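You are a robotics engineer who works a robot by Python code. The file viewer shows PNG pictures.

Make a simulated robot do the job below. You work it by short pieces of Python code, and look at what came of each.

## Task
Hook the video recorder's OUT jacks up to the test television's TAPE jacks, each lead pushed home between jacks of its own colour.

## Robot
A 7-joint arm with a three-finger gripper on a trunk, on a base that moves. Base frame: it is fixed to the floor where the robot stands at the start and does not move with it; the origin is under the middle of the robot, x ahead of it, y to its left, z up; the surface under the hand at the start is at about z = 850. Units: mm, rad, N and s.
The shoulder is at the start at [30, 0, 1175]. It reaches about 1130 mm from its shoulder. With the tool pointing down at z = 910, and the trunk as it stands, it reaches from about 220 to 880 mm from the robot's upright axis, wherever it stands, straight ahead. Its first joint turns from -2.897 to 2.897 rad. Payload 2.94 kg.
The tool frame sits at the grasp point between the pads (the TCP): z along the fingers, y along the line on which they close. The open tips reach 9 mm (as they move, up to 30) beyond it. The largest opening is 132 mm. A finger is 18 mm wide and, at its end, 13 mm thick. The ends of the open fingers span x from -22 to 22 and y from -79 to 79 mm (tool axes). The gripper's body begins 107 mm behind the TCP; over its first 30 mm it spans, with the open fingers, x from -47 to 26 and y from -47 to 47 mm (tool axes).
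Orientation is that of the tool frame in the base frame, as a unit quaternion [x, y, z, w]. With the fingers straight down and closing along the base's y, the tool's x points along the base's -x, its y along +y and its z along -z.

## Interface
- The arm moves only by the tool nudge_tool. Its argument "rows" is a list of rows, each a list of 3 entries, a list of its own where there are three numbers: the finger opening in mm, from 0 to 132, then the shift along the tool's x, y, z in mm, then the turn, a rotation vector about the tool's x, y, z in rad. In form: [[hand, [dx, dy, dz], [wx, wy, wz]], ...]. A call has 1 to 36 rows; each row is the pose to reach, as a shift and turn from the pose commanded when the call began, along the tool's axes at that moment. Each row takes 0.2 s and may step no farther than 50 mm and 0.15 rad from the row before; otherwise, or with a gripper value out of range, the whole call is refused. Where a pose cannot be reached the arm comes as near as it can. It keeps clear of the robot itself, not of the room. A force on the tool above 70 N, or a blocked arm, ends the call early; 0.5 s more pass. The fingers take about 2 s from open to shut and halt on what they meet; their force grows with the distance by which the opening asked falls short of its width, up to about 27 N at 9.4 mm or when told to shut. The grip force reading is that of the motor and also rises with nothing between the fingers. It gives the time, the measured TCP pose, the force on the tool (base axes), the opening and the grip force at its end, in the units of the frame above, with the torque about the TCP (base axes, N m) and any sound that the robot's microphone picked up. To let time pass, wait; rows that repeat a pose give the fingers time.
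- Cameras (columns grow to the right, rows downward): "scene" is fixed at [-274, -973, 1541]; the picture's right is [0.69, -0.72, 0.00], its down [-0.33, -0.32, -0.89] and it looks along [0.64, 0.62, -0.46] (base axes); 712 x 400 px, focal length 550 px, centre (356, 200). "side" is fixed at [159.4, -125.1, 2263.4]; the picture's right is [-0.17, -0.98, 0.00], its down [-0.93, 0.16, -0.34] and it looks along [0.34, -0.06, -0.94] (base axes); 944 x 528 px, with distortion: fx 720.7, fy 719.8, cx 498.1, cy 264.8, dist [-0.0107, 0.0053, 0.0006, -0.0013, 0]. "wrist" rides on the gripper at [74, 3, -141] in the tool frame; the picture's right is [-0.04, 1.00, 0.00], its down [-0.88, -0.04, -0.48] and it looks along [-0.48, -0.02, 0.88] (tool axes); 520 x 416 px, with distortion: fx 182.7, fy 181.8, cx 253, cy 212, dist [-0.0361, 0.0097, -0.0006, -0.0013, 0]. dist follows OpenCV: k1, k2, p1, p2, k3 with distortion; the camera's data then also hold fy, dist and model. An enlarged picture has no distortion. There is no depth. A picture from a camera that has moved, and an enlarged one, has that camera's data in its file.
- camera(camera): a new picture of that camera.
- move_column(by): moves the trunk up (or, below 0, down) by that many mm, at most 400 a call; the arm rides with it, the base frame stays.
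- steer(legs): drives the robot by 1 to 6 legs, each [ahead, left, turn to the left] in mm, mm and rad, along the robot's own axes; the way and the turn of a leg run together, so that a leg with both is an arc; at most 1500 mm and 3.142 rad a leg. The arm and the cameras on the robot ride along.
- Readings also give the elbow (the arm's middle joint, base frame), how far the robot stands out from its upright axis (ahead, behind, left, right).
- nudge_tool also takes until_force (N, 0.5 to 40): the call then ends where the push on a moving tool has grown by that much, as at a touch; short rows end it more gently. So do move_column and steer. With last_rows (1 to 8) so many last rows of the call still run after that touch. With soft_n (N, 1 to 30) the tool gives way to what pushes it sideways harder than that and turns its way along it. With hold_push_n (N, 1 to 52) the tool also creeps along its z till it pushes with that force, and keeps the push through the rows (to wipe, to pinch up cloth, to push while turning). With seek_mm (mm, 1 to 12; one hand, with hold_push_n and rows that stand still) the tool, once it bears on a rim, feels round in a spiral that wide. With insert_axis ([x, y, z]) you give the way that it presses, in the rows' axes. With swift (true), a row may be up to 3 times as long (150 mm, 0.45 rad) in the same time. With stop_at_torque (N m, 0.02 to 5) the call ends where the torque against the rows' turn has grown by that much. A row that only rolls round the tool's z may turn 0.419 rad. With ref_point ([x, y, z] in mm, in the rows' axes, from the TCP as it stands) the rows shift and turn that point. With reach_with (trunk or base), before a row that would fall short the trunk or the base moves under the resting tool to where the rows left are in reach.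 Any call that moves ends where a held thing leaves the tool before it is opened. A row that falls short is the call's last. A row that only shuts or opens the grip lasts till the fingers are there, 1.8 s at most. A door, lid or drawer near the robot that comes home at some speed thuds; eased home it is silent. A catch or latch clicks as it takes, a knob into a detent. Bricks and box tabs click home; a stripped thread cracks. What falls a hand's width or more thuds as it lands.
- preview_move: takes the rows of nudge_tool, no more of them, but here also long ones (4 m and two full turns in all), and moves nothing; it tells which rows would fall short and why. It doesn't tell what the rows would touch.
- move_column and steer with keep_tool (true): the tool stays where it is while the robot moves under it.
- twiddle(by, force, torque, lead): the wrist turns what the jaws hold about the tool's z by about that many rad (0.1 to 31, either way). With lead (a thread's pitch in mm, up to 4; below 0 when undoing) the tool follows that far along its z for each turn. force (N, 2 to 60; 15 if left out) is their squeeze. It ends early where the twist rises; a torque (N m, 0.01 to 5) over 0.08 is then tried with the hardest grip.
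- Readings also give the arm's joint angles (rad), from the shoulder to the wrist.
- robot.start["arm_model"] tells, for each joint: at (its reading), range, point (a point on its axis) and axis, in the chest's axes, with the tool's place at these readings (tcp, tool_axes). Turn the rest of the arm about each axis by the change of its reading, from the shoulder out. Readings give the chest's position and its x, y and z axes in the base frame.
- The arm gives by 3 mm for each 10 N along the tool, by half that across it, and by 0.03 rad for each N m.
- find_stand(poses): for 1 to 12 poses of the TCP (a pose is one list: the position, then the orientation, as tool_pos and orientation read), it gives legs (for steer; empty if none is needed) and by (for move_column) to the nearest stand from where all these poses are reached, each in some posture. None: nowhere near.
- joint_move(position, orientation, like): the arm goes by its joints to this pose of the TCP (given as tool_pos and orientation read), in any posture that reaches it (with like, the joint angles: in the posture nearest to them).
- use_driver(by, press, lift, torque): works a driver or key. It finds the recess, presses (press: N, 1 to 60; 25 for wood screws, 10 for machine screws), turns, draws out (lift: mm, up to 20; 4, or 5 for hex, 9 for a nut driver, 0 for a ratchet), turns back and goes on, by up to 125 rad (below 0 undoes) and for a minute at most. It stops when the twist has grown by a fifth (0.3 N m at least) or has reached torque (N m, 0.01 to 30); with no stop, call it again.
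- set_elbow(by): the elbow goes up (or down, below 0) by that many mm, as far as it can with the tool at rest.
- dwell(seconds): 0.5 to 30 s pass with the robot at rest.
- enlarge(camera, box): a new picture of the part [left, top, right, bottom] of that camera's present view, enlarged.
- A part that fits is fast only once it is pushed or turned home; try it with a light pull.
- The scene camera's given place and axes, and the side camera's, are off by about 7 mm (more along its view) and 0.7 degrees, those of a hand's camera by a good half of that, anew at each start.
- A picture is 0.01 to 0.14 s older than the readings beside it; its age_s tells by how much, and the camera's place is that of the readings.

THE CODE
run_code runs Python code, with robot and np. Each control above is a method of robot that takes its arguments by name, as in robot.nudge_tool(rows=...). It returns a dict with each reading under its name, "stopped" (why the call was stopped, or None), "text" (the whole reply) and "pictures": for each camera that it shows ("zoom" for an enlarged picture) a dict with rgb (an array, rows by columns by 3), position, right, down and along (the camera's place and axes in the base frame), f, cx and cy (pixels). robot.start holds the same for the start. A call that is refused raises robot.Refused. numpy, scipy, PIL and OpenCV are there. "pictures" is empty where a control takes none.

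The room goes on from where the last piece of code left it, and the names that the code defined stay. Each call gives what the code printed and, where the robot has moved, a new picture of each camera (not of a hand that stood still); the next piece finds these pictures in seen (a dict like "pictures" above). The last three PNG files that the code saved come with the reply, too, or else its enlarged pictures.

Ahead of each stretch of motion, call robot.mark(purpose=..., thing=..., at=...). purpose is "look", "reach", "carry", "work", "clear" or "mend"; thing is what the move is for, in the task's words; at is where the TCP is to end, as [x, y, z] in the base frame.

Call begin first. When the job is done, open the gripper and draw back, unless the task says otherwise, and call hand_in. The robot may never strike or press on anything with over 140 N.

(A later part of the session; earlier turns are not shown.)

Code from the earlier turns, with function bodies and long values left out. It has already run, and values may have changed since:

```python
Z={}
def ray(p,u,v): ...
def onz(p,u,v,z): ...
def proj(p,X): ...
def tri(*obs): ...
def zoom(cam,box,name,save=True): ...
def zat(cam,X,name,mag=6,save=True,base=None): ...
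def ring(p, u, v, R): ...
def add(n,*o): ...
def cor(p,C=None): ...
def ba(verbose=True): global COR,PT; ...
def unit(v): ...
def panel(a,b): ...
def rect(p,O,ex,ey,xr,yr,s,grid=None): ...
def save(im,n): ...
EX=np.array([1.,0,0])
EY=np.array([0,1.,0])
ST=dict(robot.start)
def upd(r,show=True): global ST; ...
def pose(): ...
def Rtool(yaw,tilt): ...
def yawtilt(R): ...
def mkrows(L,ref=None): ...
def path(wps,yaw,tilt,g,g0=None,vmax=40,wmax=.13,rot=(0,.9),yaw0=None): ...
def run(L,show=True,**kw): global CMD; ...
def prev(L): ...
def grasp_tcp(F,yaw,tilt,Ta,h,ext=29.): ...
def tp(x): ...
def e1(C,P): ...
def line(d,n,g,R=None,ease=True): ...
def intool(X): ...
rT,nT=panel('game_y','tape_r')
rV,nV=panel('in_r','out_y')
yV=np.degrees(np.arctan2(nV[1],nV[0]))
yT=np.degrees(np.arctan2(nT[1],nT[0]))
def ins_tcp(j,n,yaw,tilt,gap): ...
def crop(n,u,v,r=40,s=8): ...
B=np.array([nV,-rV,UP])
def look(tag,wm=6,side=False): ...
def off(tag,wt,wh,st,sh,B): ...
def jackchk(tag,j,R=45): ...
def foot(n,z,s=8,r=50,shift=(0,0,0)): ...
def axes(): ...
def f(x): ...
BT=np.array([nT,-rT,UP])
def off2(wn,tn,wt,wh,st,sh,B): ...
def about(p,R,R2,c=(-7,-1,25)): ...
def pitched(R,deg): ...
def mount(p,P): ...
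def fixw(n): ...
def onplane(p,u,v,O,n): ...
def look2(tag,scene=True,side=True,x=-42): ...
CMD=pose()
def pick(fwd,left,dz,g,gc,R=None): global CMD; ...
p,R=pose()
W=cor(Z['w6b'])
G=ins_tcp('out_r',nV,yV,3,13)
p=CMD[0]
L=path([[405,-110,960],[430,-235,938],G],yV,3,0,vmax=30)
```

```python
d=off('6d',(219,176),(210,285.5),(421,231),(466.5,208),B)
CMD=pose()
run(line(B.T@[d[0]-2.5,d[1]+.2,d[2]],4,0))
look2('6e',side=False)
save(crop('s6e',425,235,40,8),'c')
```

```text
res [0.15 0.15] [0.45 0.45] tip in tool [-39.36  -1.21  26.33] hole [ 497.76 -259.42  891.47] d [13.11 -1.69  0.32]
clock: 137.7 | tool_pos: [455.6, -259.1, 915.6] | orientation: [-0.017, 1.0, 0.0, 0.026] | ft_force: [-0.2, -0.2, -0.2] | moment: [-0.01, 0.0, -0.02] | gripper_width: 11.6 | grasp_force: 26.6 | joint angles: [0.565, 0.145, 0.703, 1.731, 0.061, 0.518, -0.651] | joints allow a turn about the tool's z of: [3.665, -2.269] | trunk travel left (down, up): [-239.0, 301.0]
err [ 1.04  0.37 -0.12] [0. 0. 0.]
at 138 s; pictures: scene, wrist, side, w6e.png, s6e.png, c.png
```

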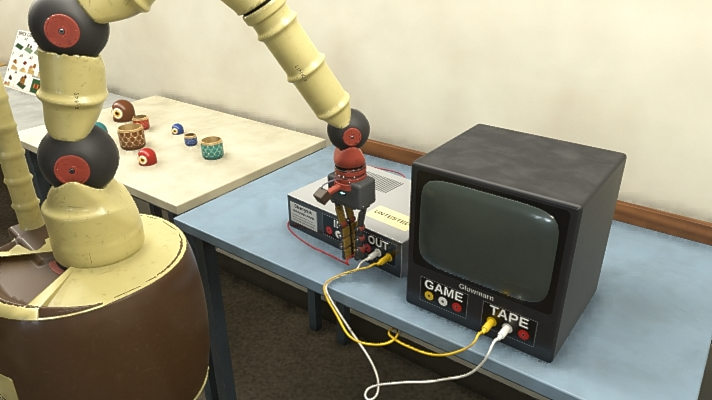

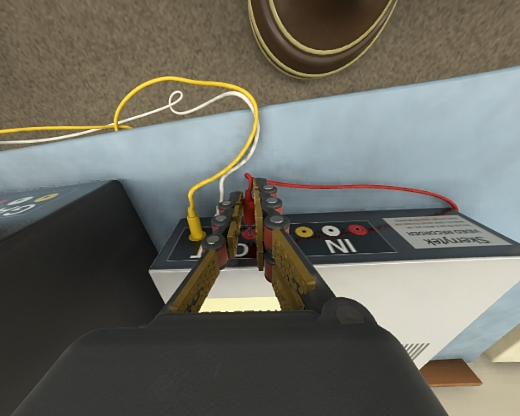

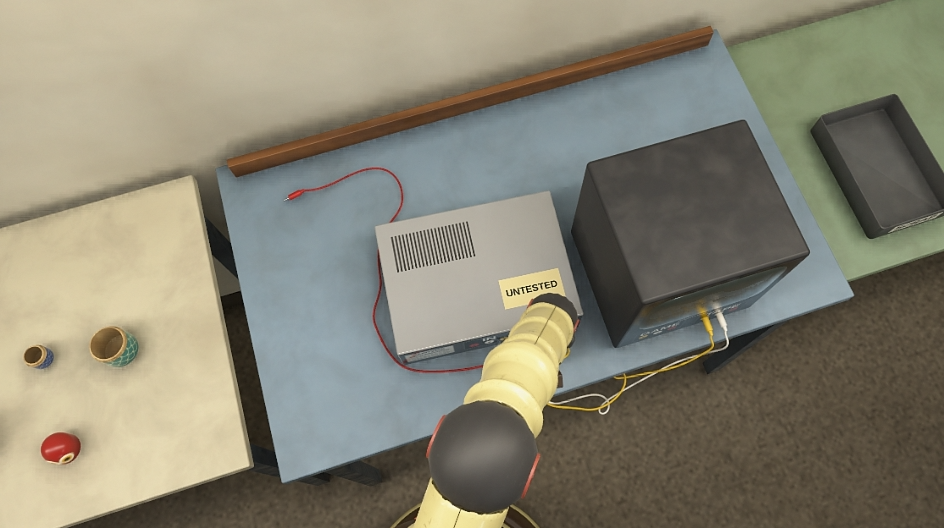

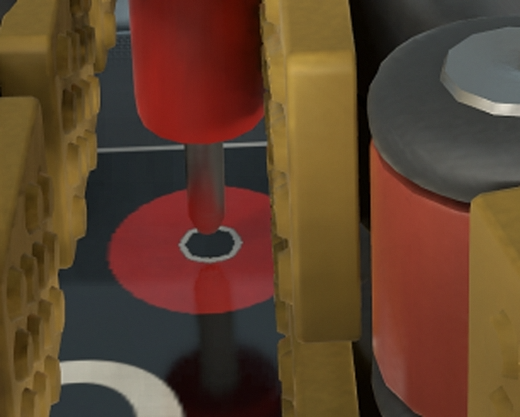

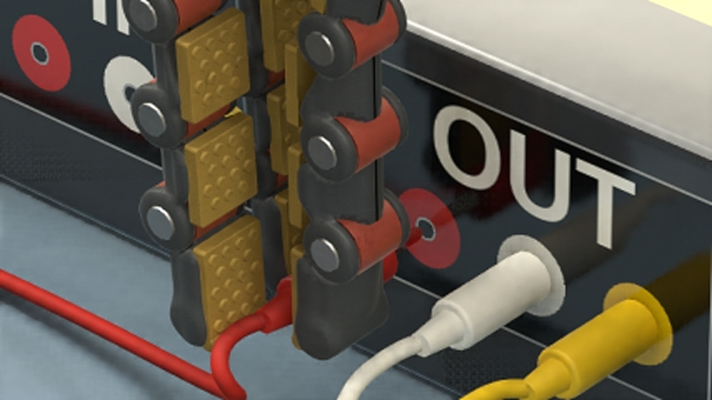

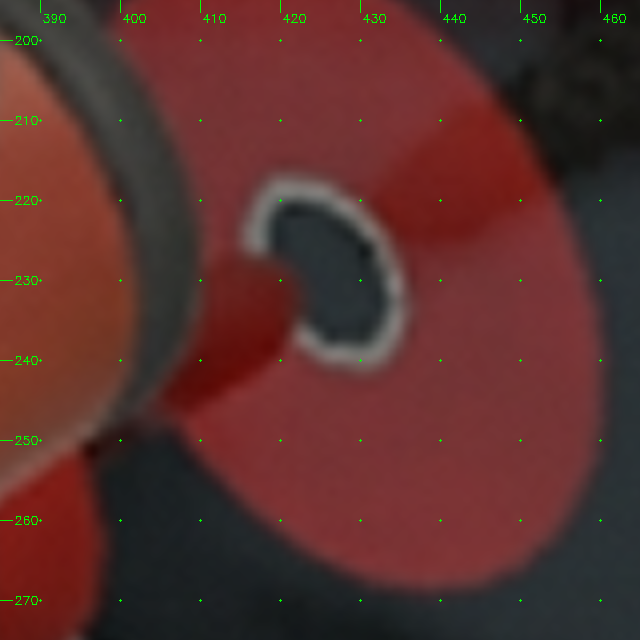

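```python
d=off('6e',(207.5,231),(211,244.5),(420,231),(425.7,229),B)
assert abs(d[1])<.9 and abs(d[2])<1.2
robot.mark(purpose='work',thing='red plug into the recorder red OUT jack',at=(pose()[0]+nV*(d[0]+14)).tolist())
CMD=pose();p0=CMD[0].copy()
L=[(p0+B.T@[d[0]+x,d[1],d[2]],CMD[1],0) for x in [-.5,1,2.5,4.5,6.5,8]]
r=run(L,until_force=8);print(B@(pose()[0]-p0))
if not r['stopped']:
    L=[(p0+B.T@[d[0]+x,d[1]-.4,d[2]],CMD[1],0) for x in [10,12,13.5,15,16,17,17.5]]
    r=run(L,until_force=22);print(B@(pose()[0]-p0))
look2('6f',side=False,x=-25)
```

```text
res [0.84 0.84] [0.79 0.79] tip in tool [-39.32  -2.39  24.94] hole [ 498.29 -259.87  892.19] d [ 2.08  0.18 -0.55]
clock: 139.4 | tool_pos: [463.4, -258.3, 915.1] | orientation: [-0.017, 1.0, 0.001, 0.024] | ft_force: [-3.3, -0.5, -0.1] | moment: [-0.02, 0.07, 0.01] | gripper_width: 11.6 | grasp_force: 26.8 | joint angles: [0.555, 0.164, 0.696, 1.71, 0.056, 0.529, -0.635] | joints allow a turn about the tool's z of: [3.491, -2.269] | trunk travel left (down, up): [-239.0, 301.0]
err [-2.27  0.22  0.05] [0.11 0.23 0.  ]
[ 7.83  0.5  -0.5 ]
clock: 141.0 | tool_pos: [471.4, -259.8, 914.0] | orientation: [-0.016, 1.0, 0.003, 0.021] | ft_force: [-10.0, 0.0, 2.8] | moment: [-0.01, 0.12, 0.01] | gripper_width: 11.6 | grasp_force: 26.8 | joint angles: [0.545, 0.18, 0.689, 1.691, 0.051, 0.543, -0.62] | joints allow a turn about the tool's z of: [3.491, -2.269] | trunk travel left (down, up): [-239.0, 301.0] | heard: snap
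err [-3.78 -1.25 -1.05] [ 0.34  0.58 -0.11]
[15.76 -1.31 -1.6 ]
at 141 s; pictures: scene, wrist, side, w6f.png, s6f.png
```

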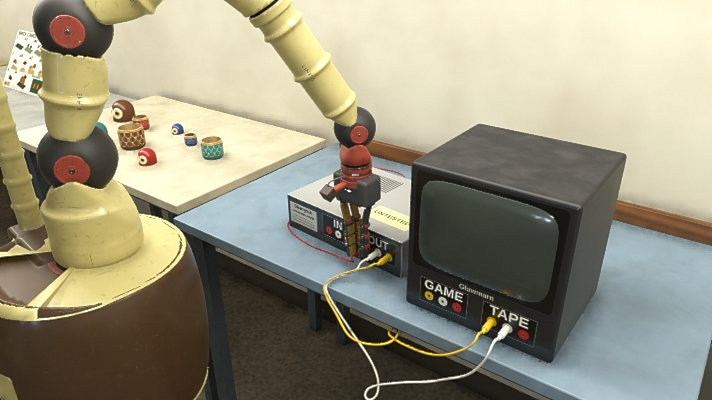

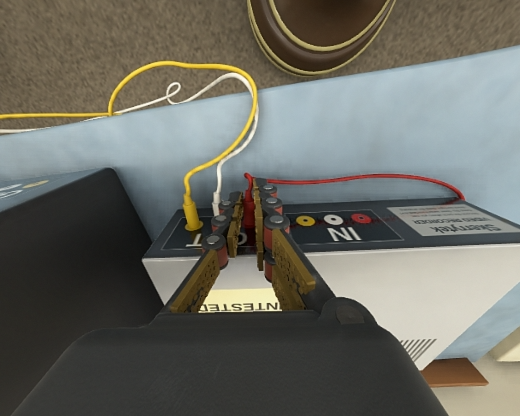

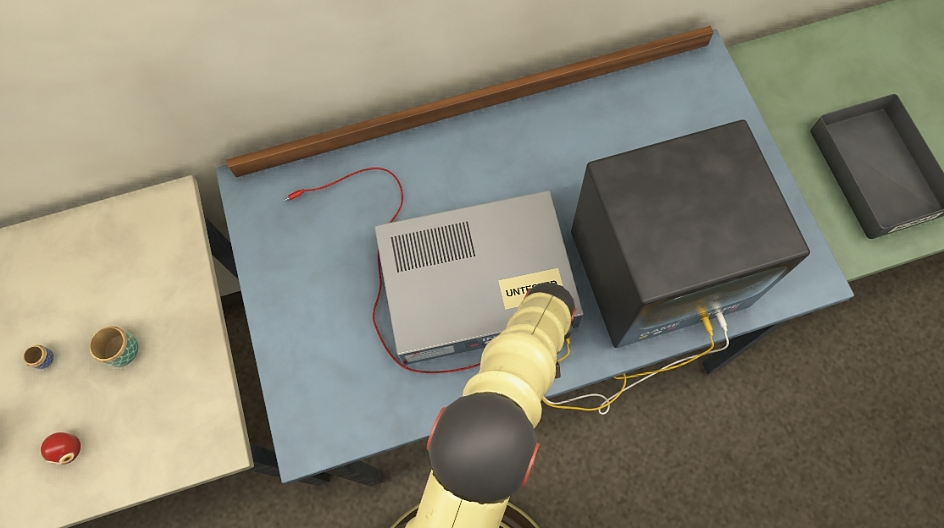

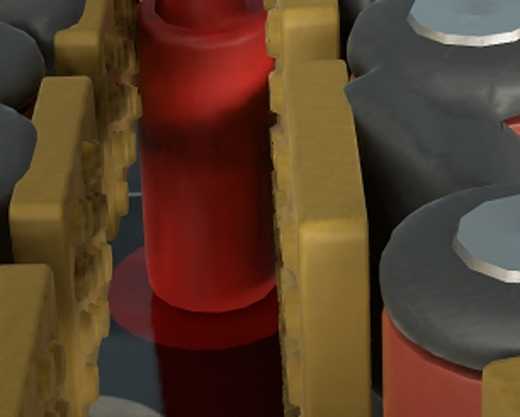

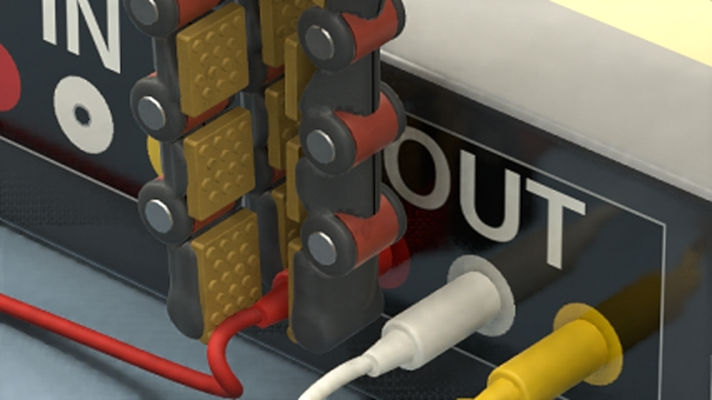

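```python
L=line(-nV*5.9,3,0);L+=[L[-1]]*2
r=run(L);print(B@(pose()[0]-p0))
zat('side',[895,170,856],'t7a',7,False)
save(rect(Z['t7a'],[0,0,856],-EY,EX,(-230,-120),(860,940),8,10),'b')
```

```text
clock: 142.1 | tool_pos: [471.2, -260.0, 913.7] | orientation: [-0.019, 1.0, 0.002, 0.025] | ft_force: [3.8, 2.7, -1.9] | mean force: [3.46, 2.94, -1.64] | moment: [0.07, 0.0, 0.09] | gripper_width: 11.6 | grasp_force: 26.8 | joint angles: [0.552, 0.169, 0.695, 1.702, 0.063, 0.531, -0.642] | joints allow a turn about the tool's z of: [3.491, -2.269] | trunk travel left (down, up): [-239.0, 301.0]
err [ 1.92 -1.22 -1.35] [0.22 0.12 0.23]
[15.55 -1.51 -1.9 ]
at 142 s; pictures: scene, wrist, side, b.png
```

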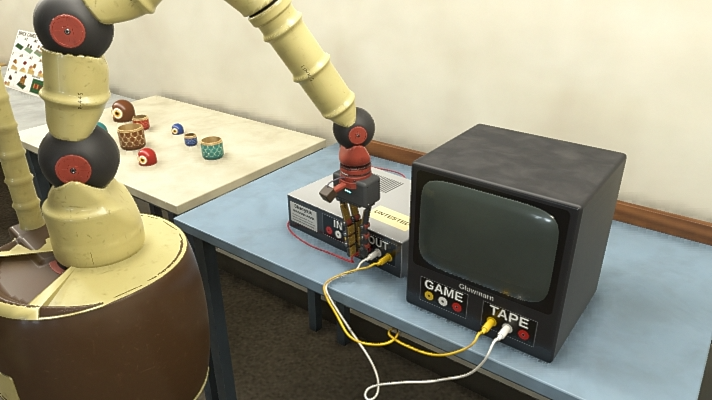

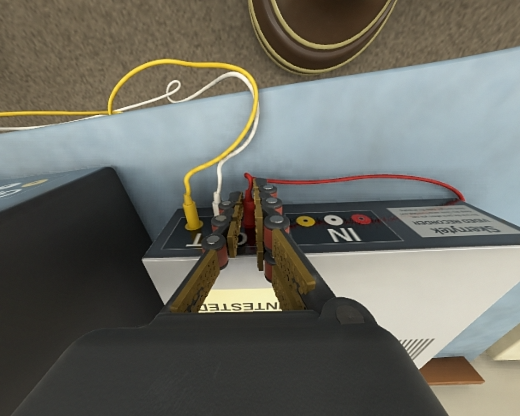

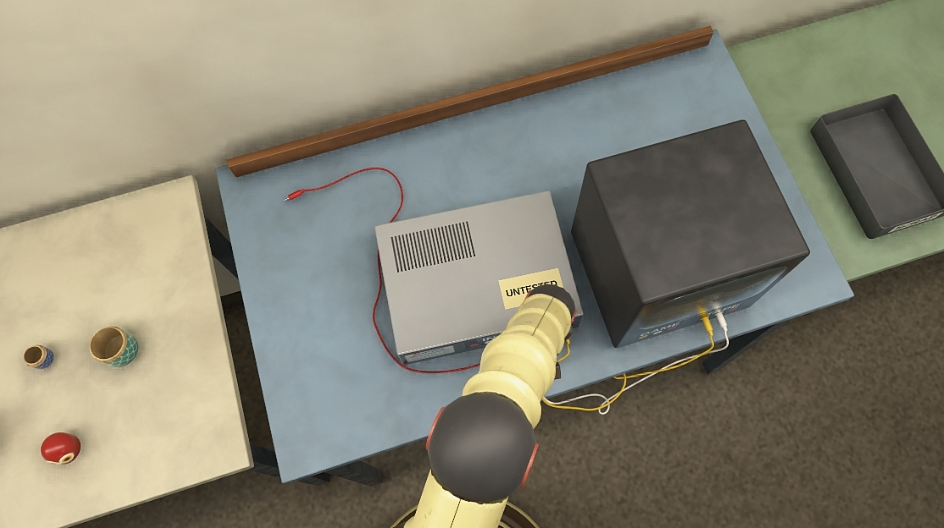

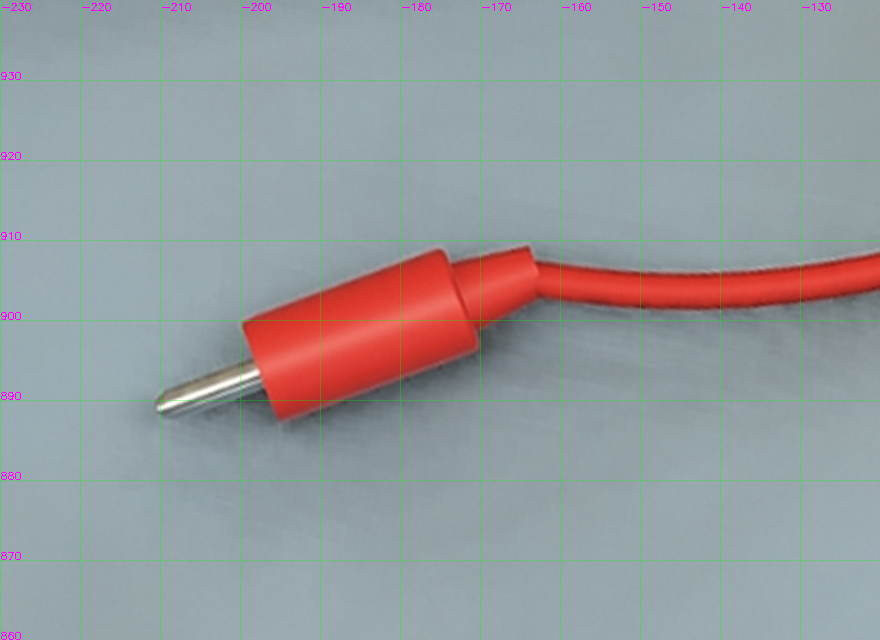

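```python
F=np.array([893.7,197.3]);G=grasp_tcp(F,110,4,27,0,28.3);print(G)
for dx in (0,15,30,45):
    print(dx,robot.preview_move(rows=mkrows([(G+[-dx-100,0,80],Rtool(110,4),28),(G+[-dx,0,25],Rtool(110,4),28),(G+[-dx,0,0],Rtool(110,4),28)]))['text'])
S=cor(Z['side0'])
for u,v in [(282,482),(450,427),(600,381)]: print(onz(S,u,v,850))
print(ST['stands out'],ST['robot x, y, heading'])
```

```text
[903.61 170.07 879.77]
0 would fall short: row 2, 3 (row 2: the arm is stretched; short by 30.0 mm and 0.0 rad; no clear posture reaches the last pose from here; it does with the base 100.0 mm ahead and 0.0 to the left; it does with the tool turned by [0.175, -0.489, -0.035] rad about the base axes; with reach_with the robot looks for a place from which the rows are in reach)
15 would fall short: row 2, 3 (row 2: the arm is stretched; short by 13.0 mm and 0.0 rad; no clear posture reaches the last pose from here; it does with the base 100.0 mm ahead and 0.0 to the left; it does with the tool turned by [0.175, -0.489, -0.035] rad about the base axes; with reach_with the robot looks for a place from which the rows are in reach)
30 every row is in reach
45 every row is in reach
[310.77 259.22 850.  ]
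[354.62 -66.17 850.  ]
[ 389.45 -369.45  850.  ]
[523.0, 270.0, 272.0, 324.0] [-0.2, 0.1, 0.002]
at 142 s; pictures: scene, wrist, side
```

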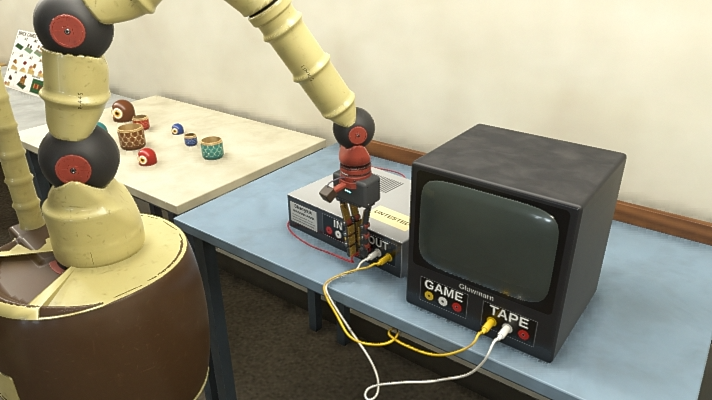

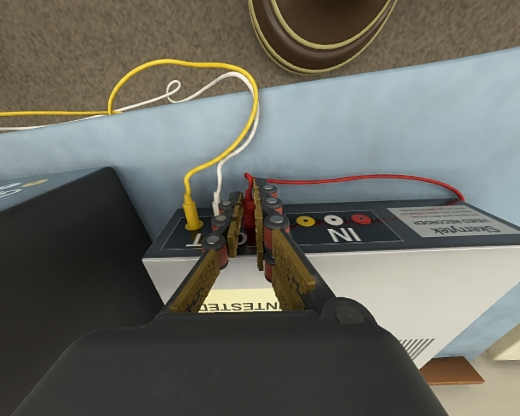

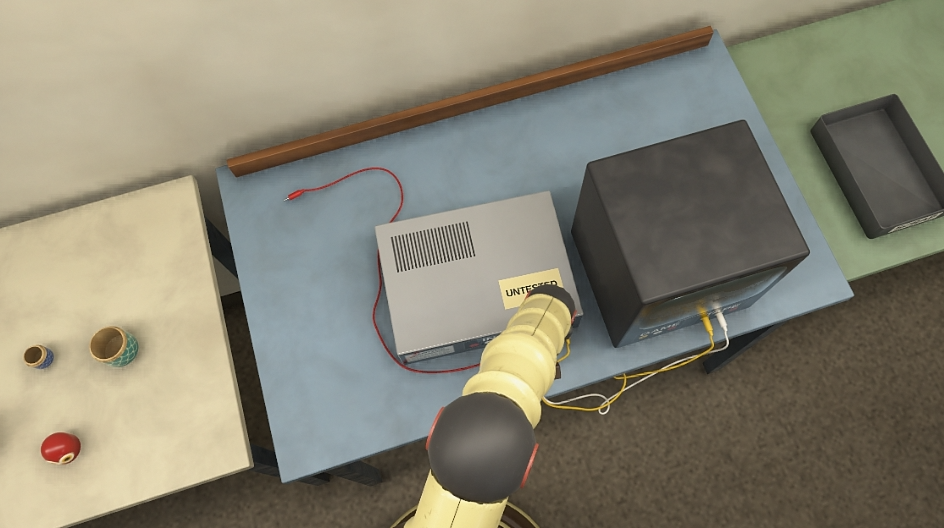

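```python
p,R=pose();robot.mark(purpose='clear',thing='red plug in the recorder OUT jack',at=(p+[-3,0,35]).tolist())
CMD=(CMD[0]+nV*1.0,CMD[1])
run(line([0,0,0],1,18))
robot.mark(purpose='reach',thing='red lead, second plug',at=G.tolist())
CMD=pose();p=CMD[0];H=G+[-40,0,27]
L=path([p+[-4,0,35],p+[5,45,85],[640,-40,1005],[825,140,965],H+[-3,0,14],H],110,4,26,rot=(.1,.94),wmax=.14,vmax=47)
L=[(a,b,18 if i<4 else 27) for i,(a,b,c) in enumerate(L)]
prev(L);run(L)
r=upd(robot.steer(legs=[[40,0,0]]));print(r['robot x, y, heading'],r['stopped'])
zat('wrist',tp([-10,0,50]),'w7a',5,False);fixw('w7a')
save(np.hstack([foot('w7a',856,6),foot('t7a',856,6)]),'a');zat('scene',PT['out_w'],'s7a',6)
```

```text
clock: 143.8 | tool_pos: [471.8, -260.3, 914.1] | orientation: [-0.019, 1.0, 0.003, 0.024] | ft_force: [0.6, 0.7, -1.2] | mean force: [-0.08, 0.36, -0.58] | moment: [0.0, 0.01, -0.02] | gripper_width: 17.5 | grasp_force: 0.0 | joint angles: [0.55, 0.175, 0.691, 1.696, 0.063, 0.538, -0.642] | joints allow a turn about the tool's z of: [3.491, -2.269] | trunk travel left (down, up): [-239.0, 301.0]
err [ 1.52 -1.55 -0.95] [0.33 0.23 0.24]
20 every row is in reach
clock: 148.9 | tool_pos: [862.7, 169.2, 906.7] | orientation: [0.818, -0.575, -0.025, -0.017] | ft_force: [1.0, 0.8, 1.2] | moment: [0.0, -0.03, 0.0] | gripper_width: 26.1 | grasp_force: 0.1 | joint angles: [-0.182, 1.208, 0.131, 0.534, 0.063, 1.272, -1.754] | joints allow a turn about the tool's z of: [4.712, -1.222] | trunk travel left (down, up): [-239.0, 301.0]
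err [-0.91 -0.87 -0.07] [-0.52 -0.13 -0.21]
clock: 150.4 | tool_pos: [900.8, 169.6, 906.6] | orientation: [0.818, -0.575, -0.026, -0.016] | ft_force: [-0.2, -0.3, -0.4] | moment: [-0.01, 0.0, 0.02] | gripper_width: 26.1 | grasp_force: 0.1 | joint angles: [-0.182, 1.208, 0.133, 0.534, 0.063, 1.272, -1.754] | trunk travel left (down, up): [-239.0, 301.0]
[40.6, 3.2, -0.003] None
at 150 s; pictures: scene, wrist, side, a.png, s7a.png
```

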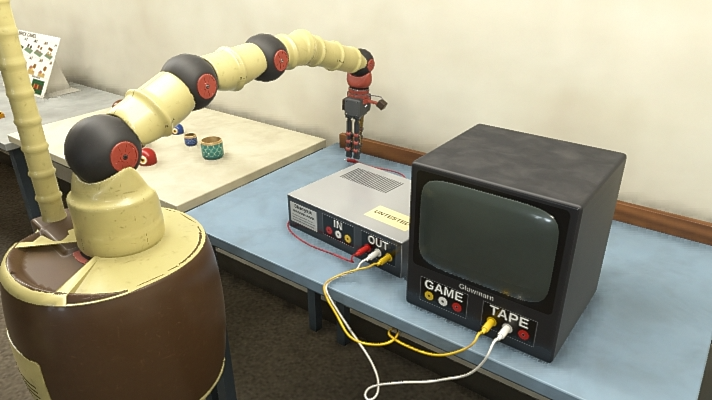

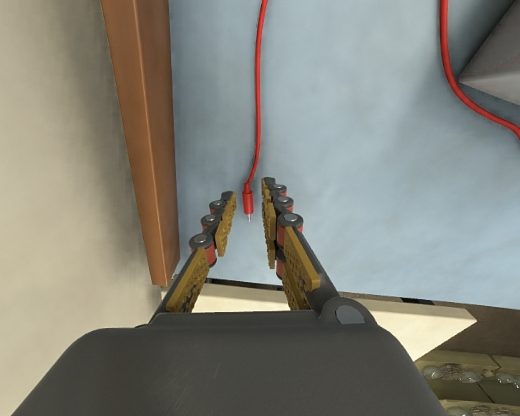

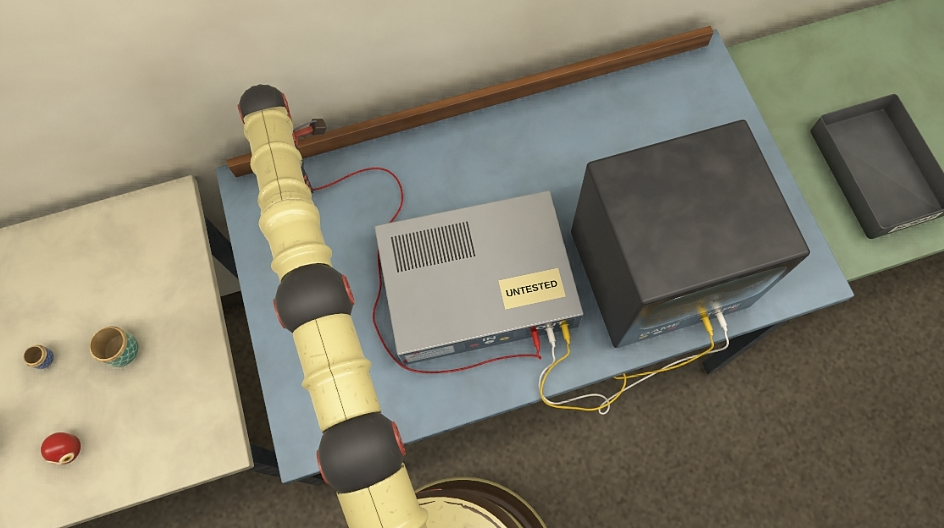

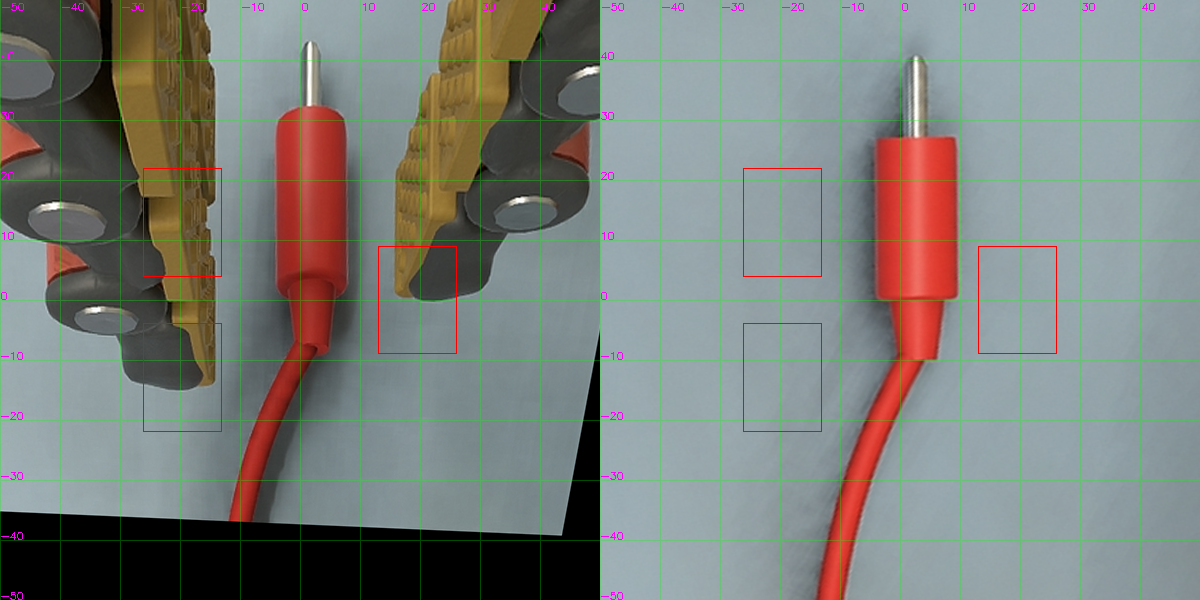

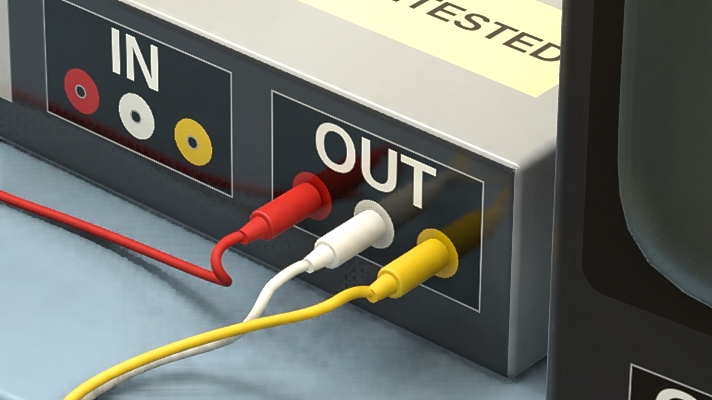

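```python
pick(1.8,-1.6,27.2,26,6.5)
zat('wrist',tp([-10,0,28]),'w7b',6);fixw('w7b');zat('scene',tp([-10,0,28]),'s7b',10)
```

```text
clock: 152.3 | tool_pos: [902.9, 172.0, 880.0] | orientation: [0.818, -0.575, -0.025, -0.017] | ft_force: [-0.5, 0.7, 3.6] | moment: [-0.08, 0.07, 0.0] | gripper_width: 26.1 | grasp_force: 0.1 | joint angles: [-0.183, 1.25, 0.131, 0.513, 0.063, 1.253, -1.754] | joints allow a turn about the tool's z of: [4.712, -1.222] | trunk travel left (down, up): [-239.0, 301.0]
err [1.2  0.16 0.6 ] [ 0.03 -0.16 -0.  ]
clock: 154.1 | tool_pos: [901.9, 171.4, 877.6] | orientation: [0.817, -0.575, -0.025, -0.017] | ft_force: [-1.1, -0.6, 3.8] | mean force: [-0.57, -0.5, 2.44] | moment: [-0.11, 0.12, -0.02] | gripper_width: 12.3 | grasp_force: 12.8 | joint angles: [-0.183, 1.25, 0.131, 0.515, 0.063, 1.25, -1.752] | joints allow a turn about the tool's z of: [4.712, -1.222] | trunk travel left (down, up): [-239.0, 301.0]
err [ 0.2  -0.44 -1.8 ] [ 0.03 -0.16 -0.07]
at 154 s; pictures: scene, wrist, side, w7b.png, s7b.png
```

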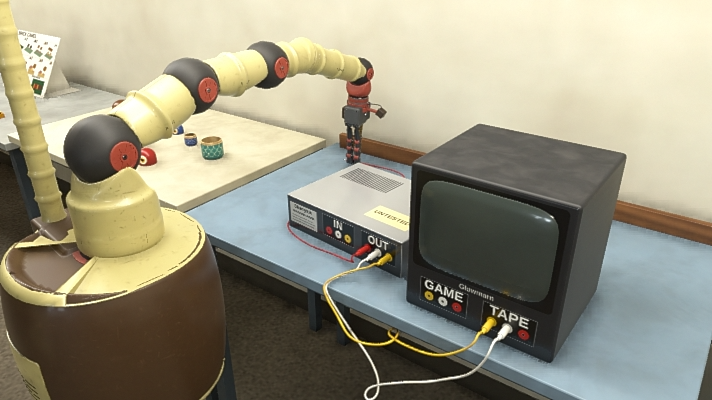

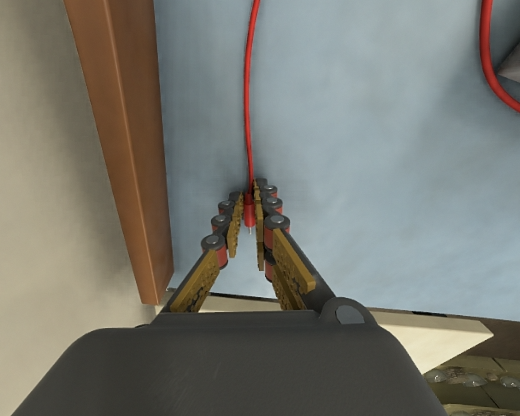

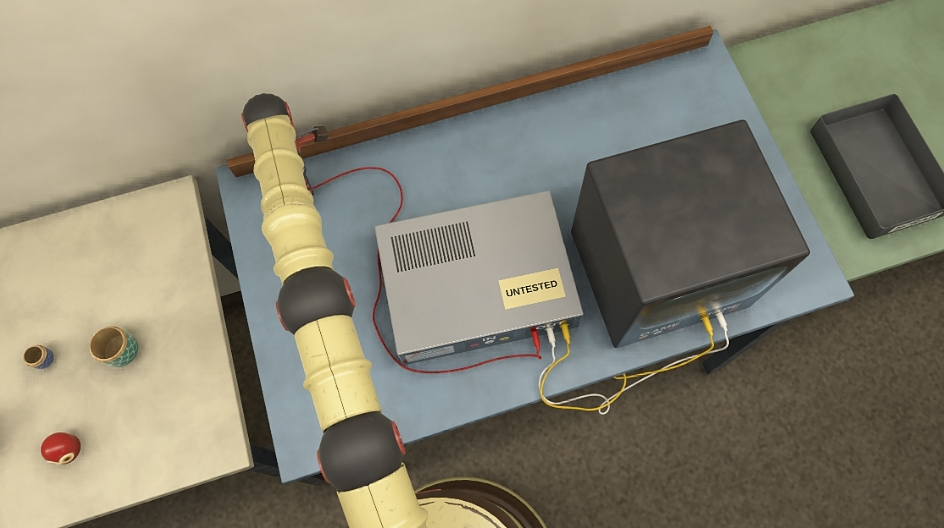

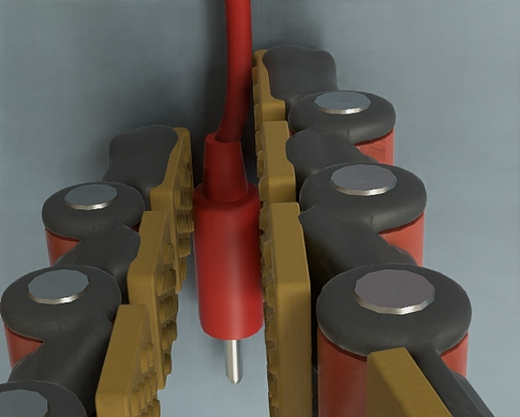

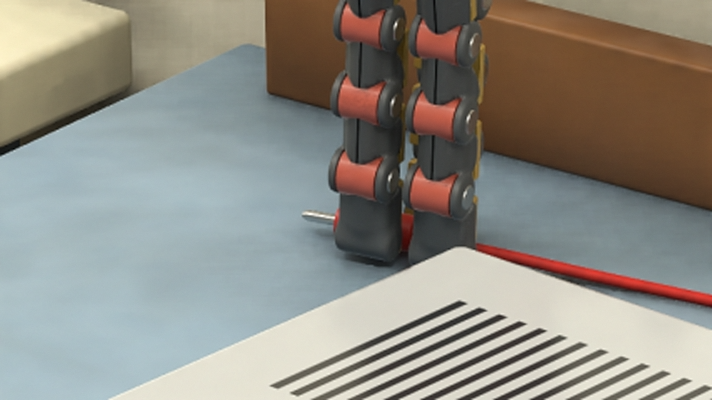

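```python
p,R=pose();W=cor(Z['w7b'])
for z in (25,26,27): print(z,intool(onplane(W,235.5,381.5,tp([0,0,z]),R[:,2])),intool(onplane(W,223,138,tp([0,0,z-3]),R[:,2])))
TIP=np.array([-41,0,26.5])
G=ins_tcp('tape_r',nT,yT,9,14)
robot.mark(purpose='carry',thing='red lead, second plug, to the television red TAPE jack',at=ins_tcp('tape_r',nT,yT,9,0).tolist())
p=CMD[0]
L=path([p+[-15,0,35],[720,170,1000],[520,140,1055],[425,30,1075],[398,-160,1075]],yT,7,6.5,rot=(.15,.95),wmax=.14,vmax=38)
prev(L);run(L)
zat('scene',tp([-10,0,28]),'s7c',10)
```

```text
25 [-40.87  -0.    25.  ] [ 9.55  0.5  22.  ]
26 [-41.57  -0.05  26.  ] [ 9.14  0.45 23.  ]
27 [-42.28  -0.1   27.  ] [ 8.73  0.4  24.  ]
24 every row is in reach
clock: 159.9 | tool_pos: [398.9, -161.8, 1072.6] | orientation: [-0.057, 0.996, 0.005, 0.062] | ft_force: [0.5, -0.6, 0.4] | moment: [0.0, 0.03, 0.05] | gripper_width: 12.3 | grasp_force: 12.5 | joint angles: [0.517, -0.374, 0.599, 2.101, 0.117, 0.719, -0.712] | joints allow a turn about the tool's z of: [3.665, -2.269] | trunk travel left (down, up): [-239.0, 301.0]
err [ 0.9 -1.8 -2.4] [ 0.18 -0.11 -0.11]
at 160 s; pictures: scene, wrist, side, s7c.png
```

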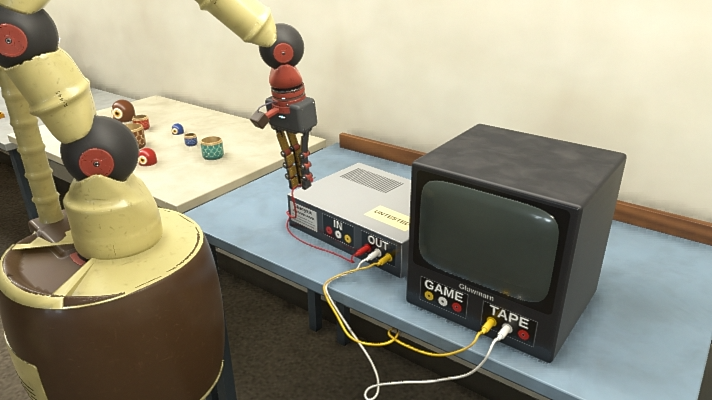

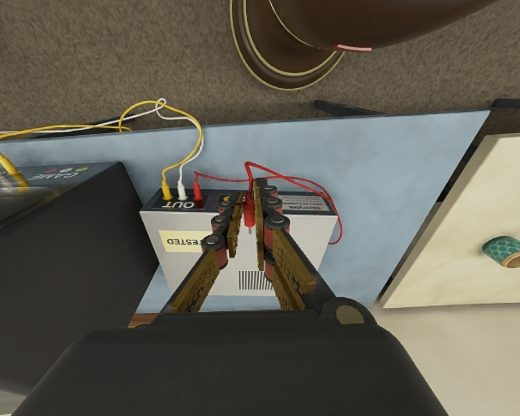

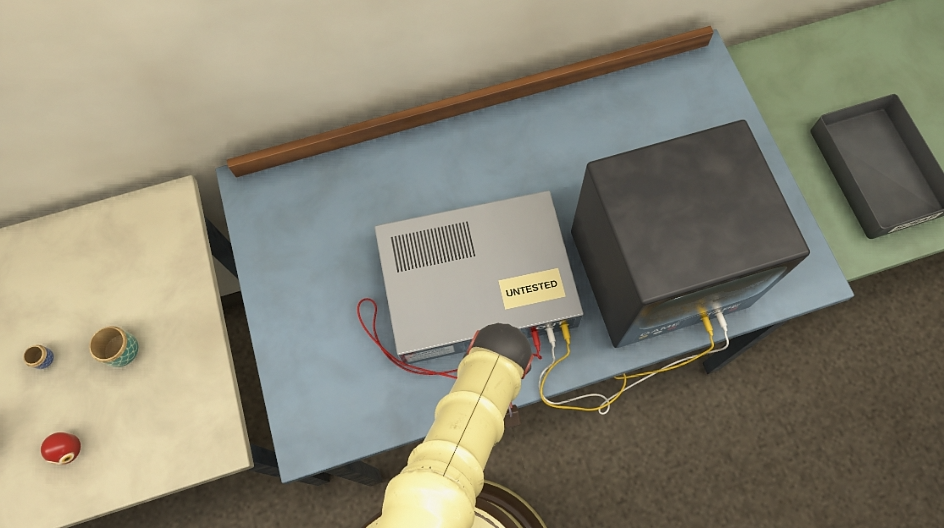

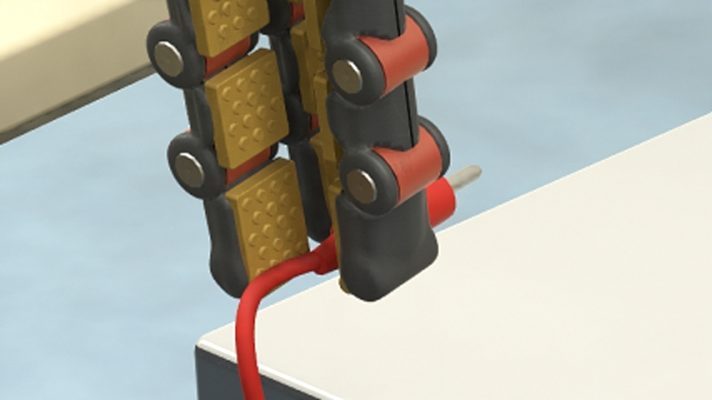

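```python
L=path([[372,-380,1050],[378,-560,1010]],yT,8.5,6.5,vmax=32)
run(L)
zat('scene',[470,-30,870],'s7d',4)
```

```text
clock: 164.3 | tool_pos: [378.8, -560.4, 1006.9] | orientation: [-0.059, 0.995, 0.004, 0.078] | ft_force: [0.6, -0.2, 0.4] | moment: [0.02, 0.01, -0.01] | gripper_width: 12.3 | grasp_force: 12.9 | joint angles: [1.129, 0.337, 0.532, 1.372, 0.194, 0.857, -1.372] | joints allow a turn about the tool's z of: [4.363, -1.571] | trunk travel left (down, up): [-239.0, 301.0]
err [ 0.8 -0.4 -3.1] [-0.02 -0.47  0.11]
at 164 s; pictures: scene, wrist, side, s7d.png
```

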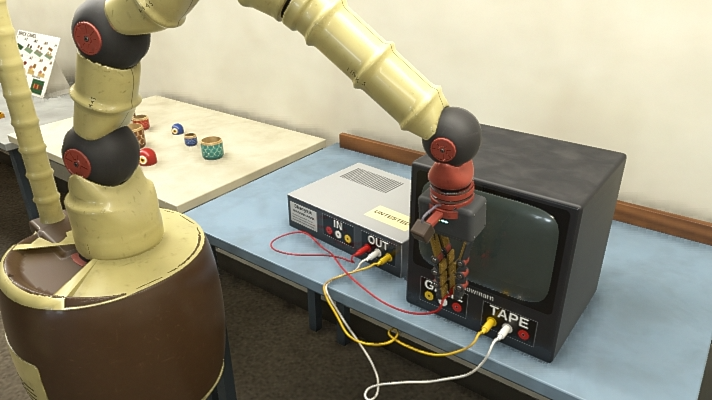

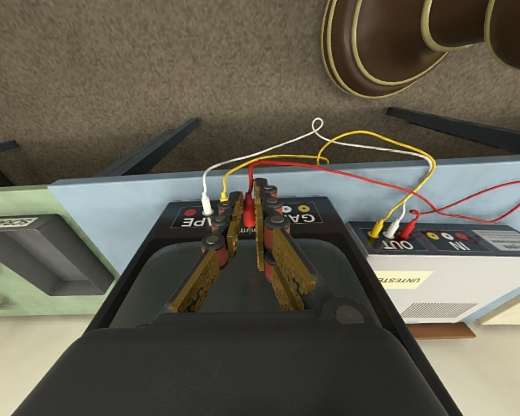

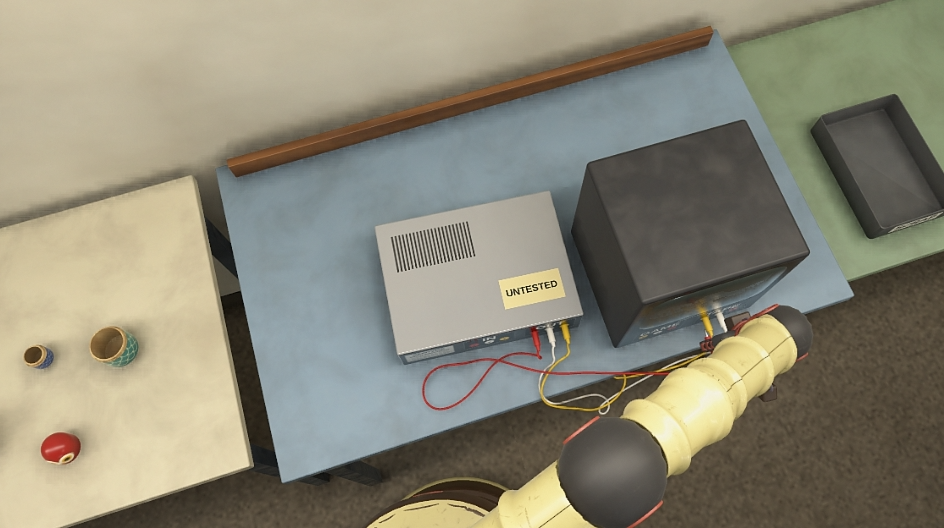

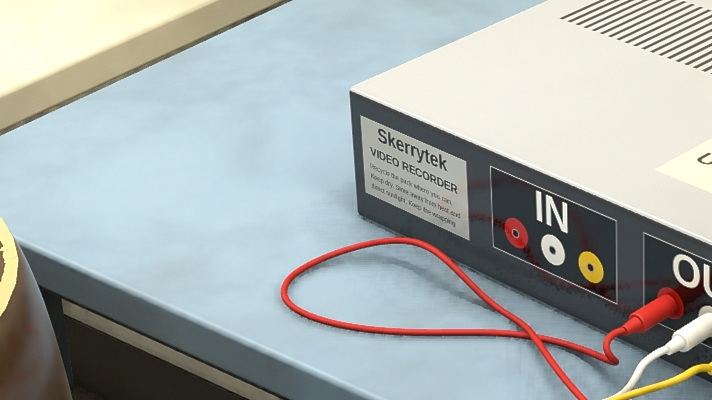

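```python
G2=G+[0,0,2.5]+rT*.5
L=path([G2+[-12,6,38],G2],yT,8.6,6.5,vmax=28)
run(L)
look2('7e',scene=False,x=-50)
```

```text
clock: 166.6 | tool_pos: [416.9, -660.1, 909.6] | orientation: [-0.06, 0.995, 0.005, 0.076] | ft_force: [0.1, 0.2, 0.1] | moment: [0.01, -0.01, -0.03] | gripper_width: 12.3 | grasp_force: 12.6 | joint angles: [1.141, 0.719, 0.452, 1.038, 0.188, 0.89, -1.377] | joints allow a turn about the tool's z of: [4.363, -1.571] | trunk travel left (down, up): [-239.0, 301.0]
err [ 2.15  0.67 -2.89] [ 0.06 -0.13  0.23]
at 167 s; pictures: scene, wrist, side, w7e.png, t7e.png
```

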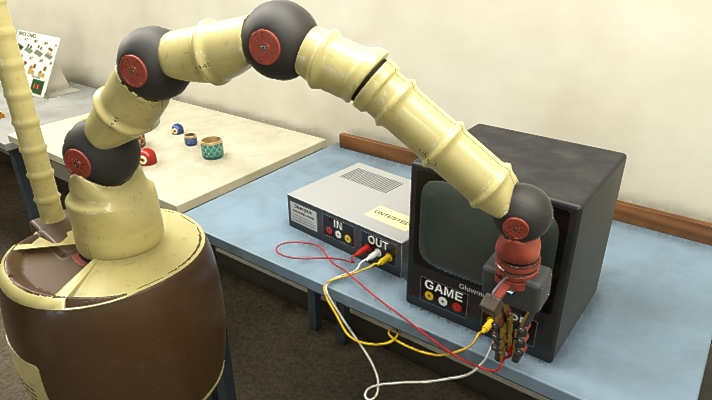

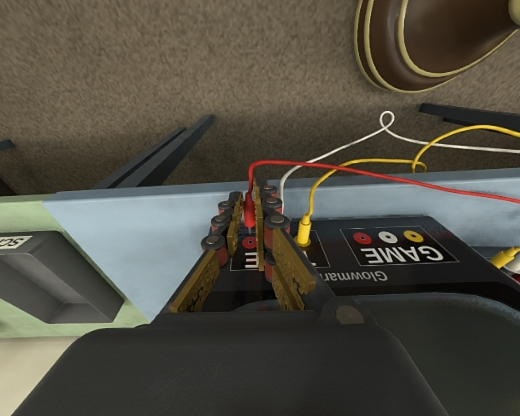

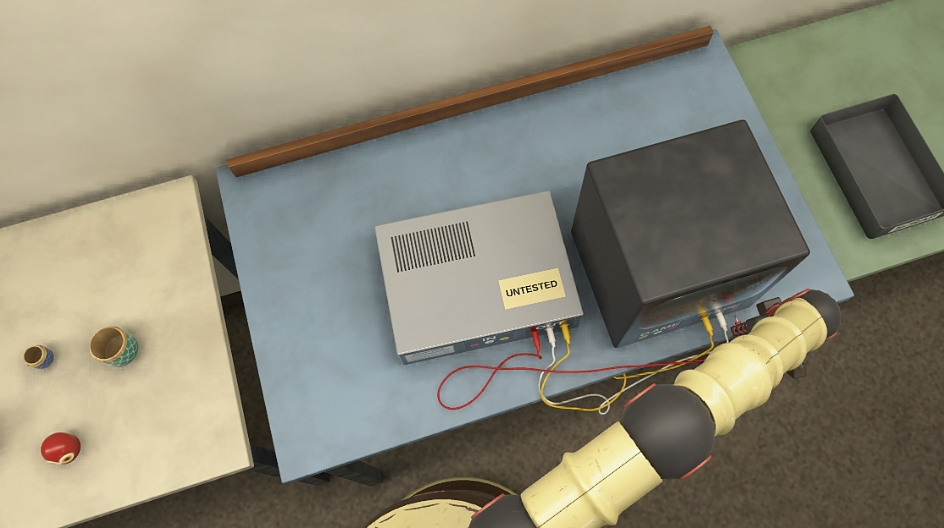

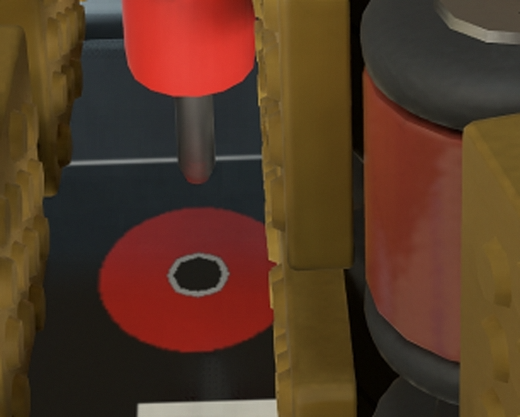

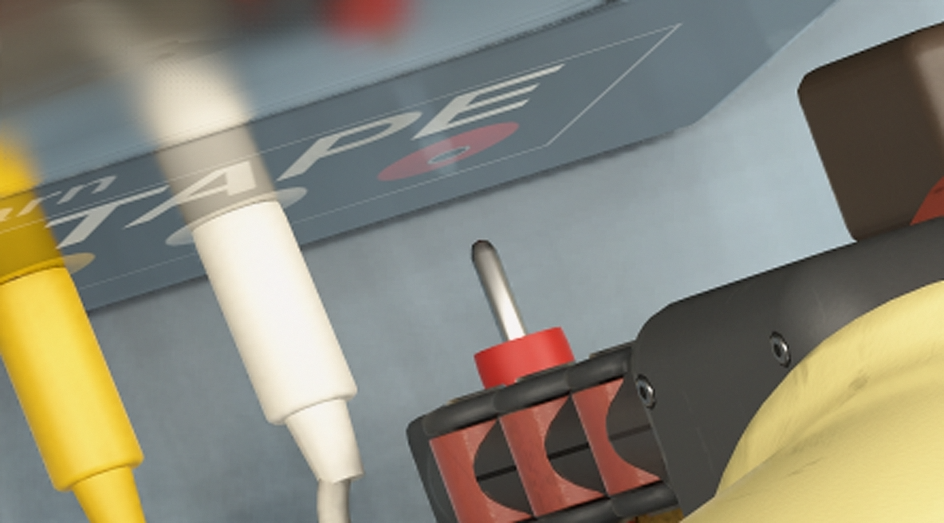

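```python
d=off2('w7e','t7e',(197,180),(198,274.5),(481,240),(449.5,154),BT)
CMD=pose()
run(line(BT.T@[d[0]-2.5,d[1]-.5,d[2]+.3],4,6.5))
look2('7f',scene=False)
```

```text
res [1.72 1.72] [1.8 1.8] tip in tool [-42.89  -1.74  27.55] hole [ 475.11 -655.24  889.98] d [11.79 -0.4   1.1 ]
clock: 167.7 | tool_pos: [425.6, -660.1, 911.1] | orientation: [-0.06, 0.995, 0.004, 0.076] | ft_force: [0.3, 0.2, -0.9] | moment: [0.0, 0.01, 0.0] | gripper_width: 12.3 | grasp_force: 12.5 | joint angles: [1.129, 0.731, 0.443, 1.025, 0.187, 0.899, -1.361] | joints allow a turn about the tool's z of: [4.363, -1.571] | trunk travel left (down, up): [-239.0, 301.0]
err [-0.64 -0.19  0.1 ] [-0.11 -0.01 -0.01]
at 168 s; pictures: scene, wrist, side, w7f.png, t7f.png
```

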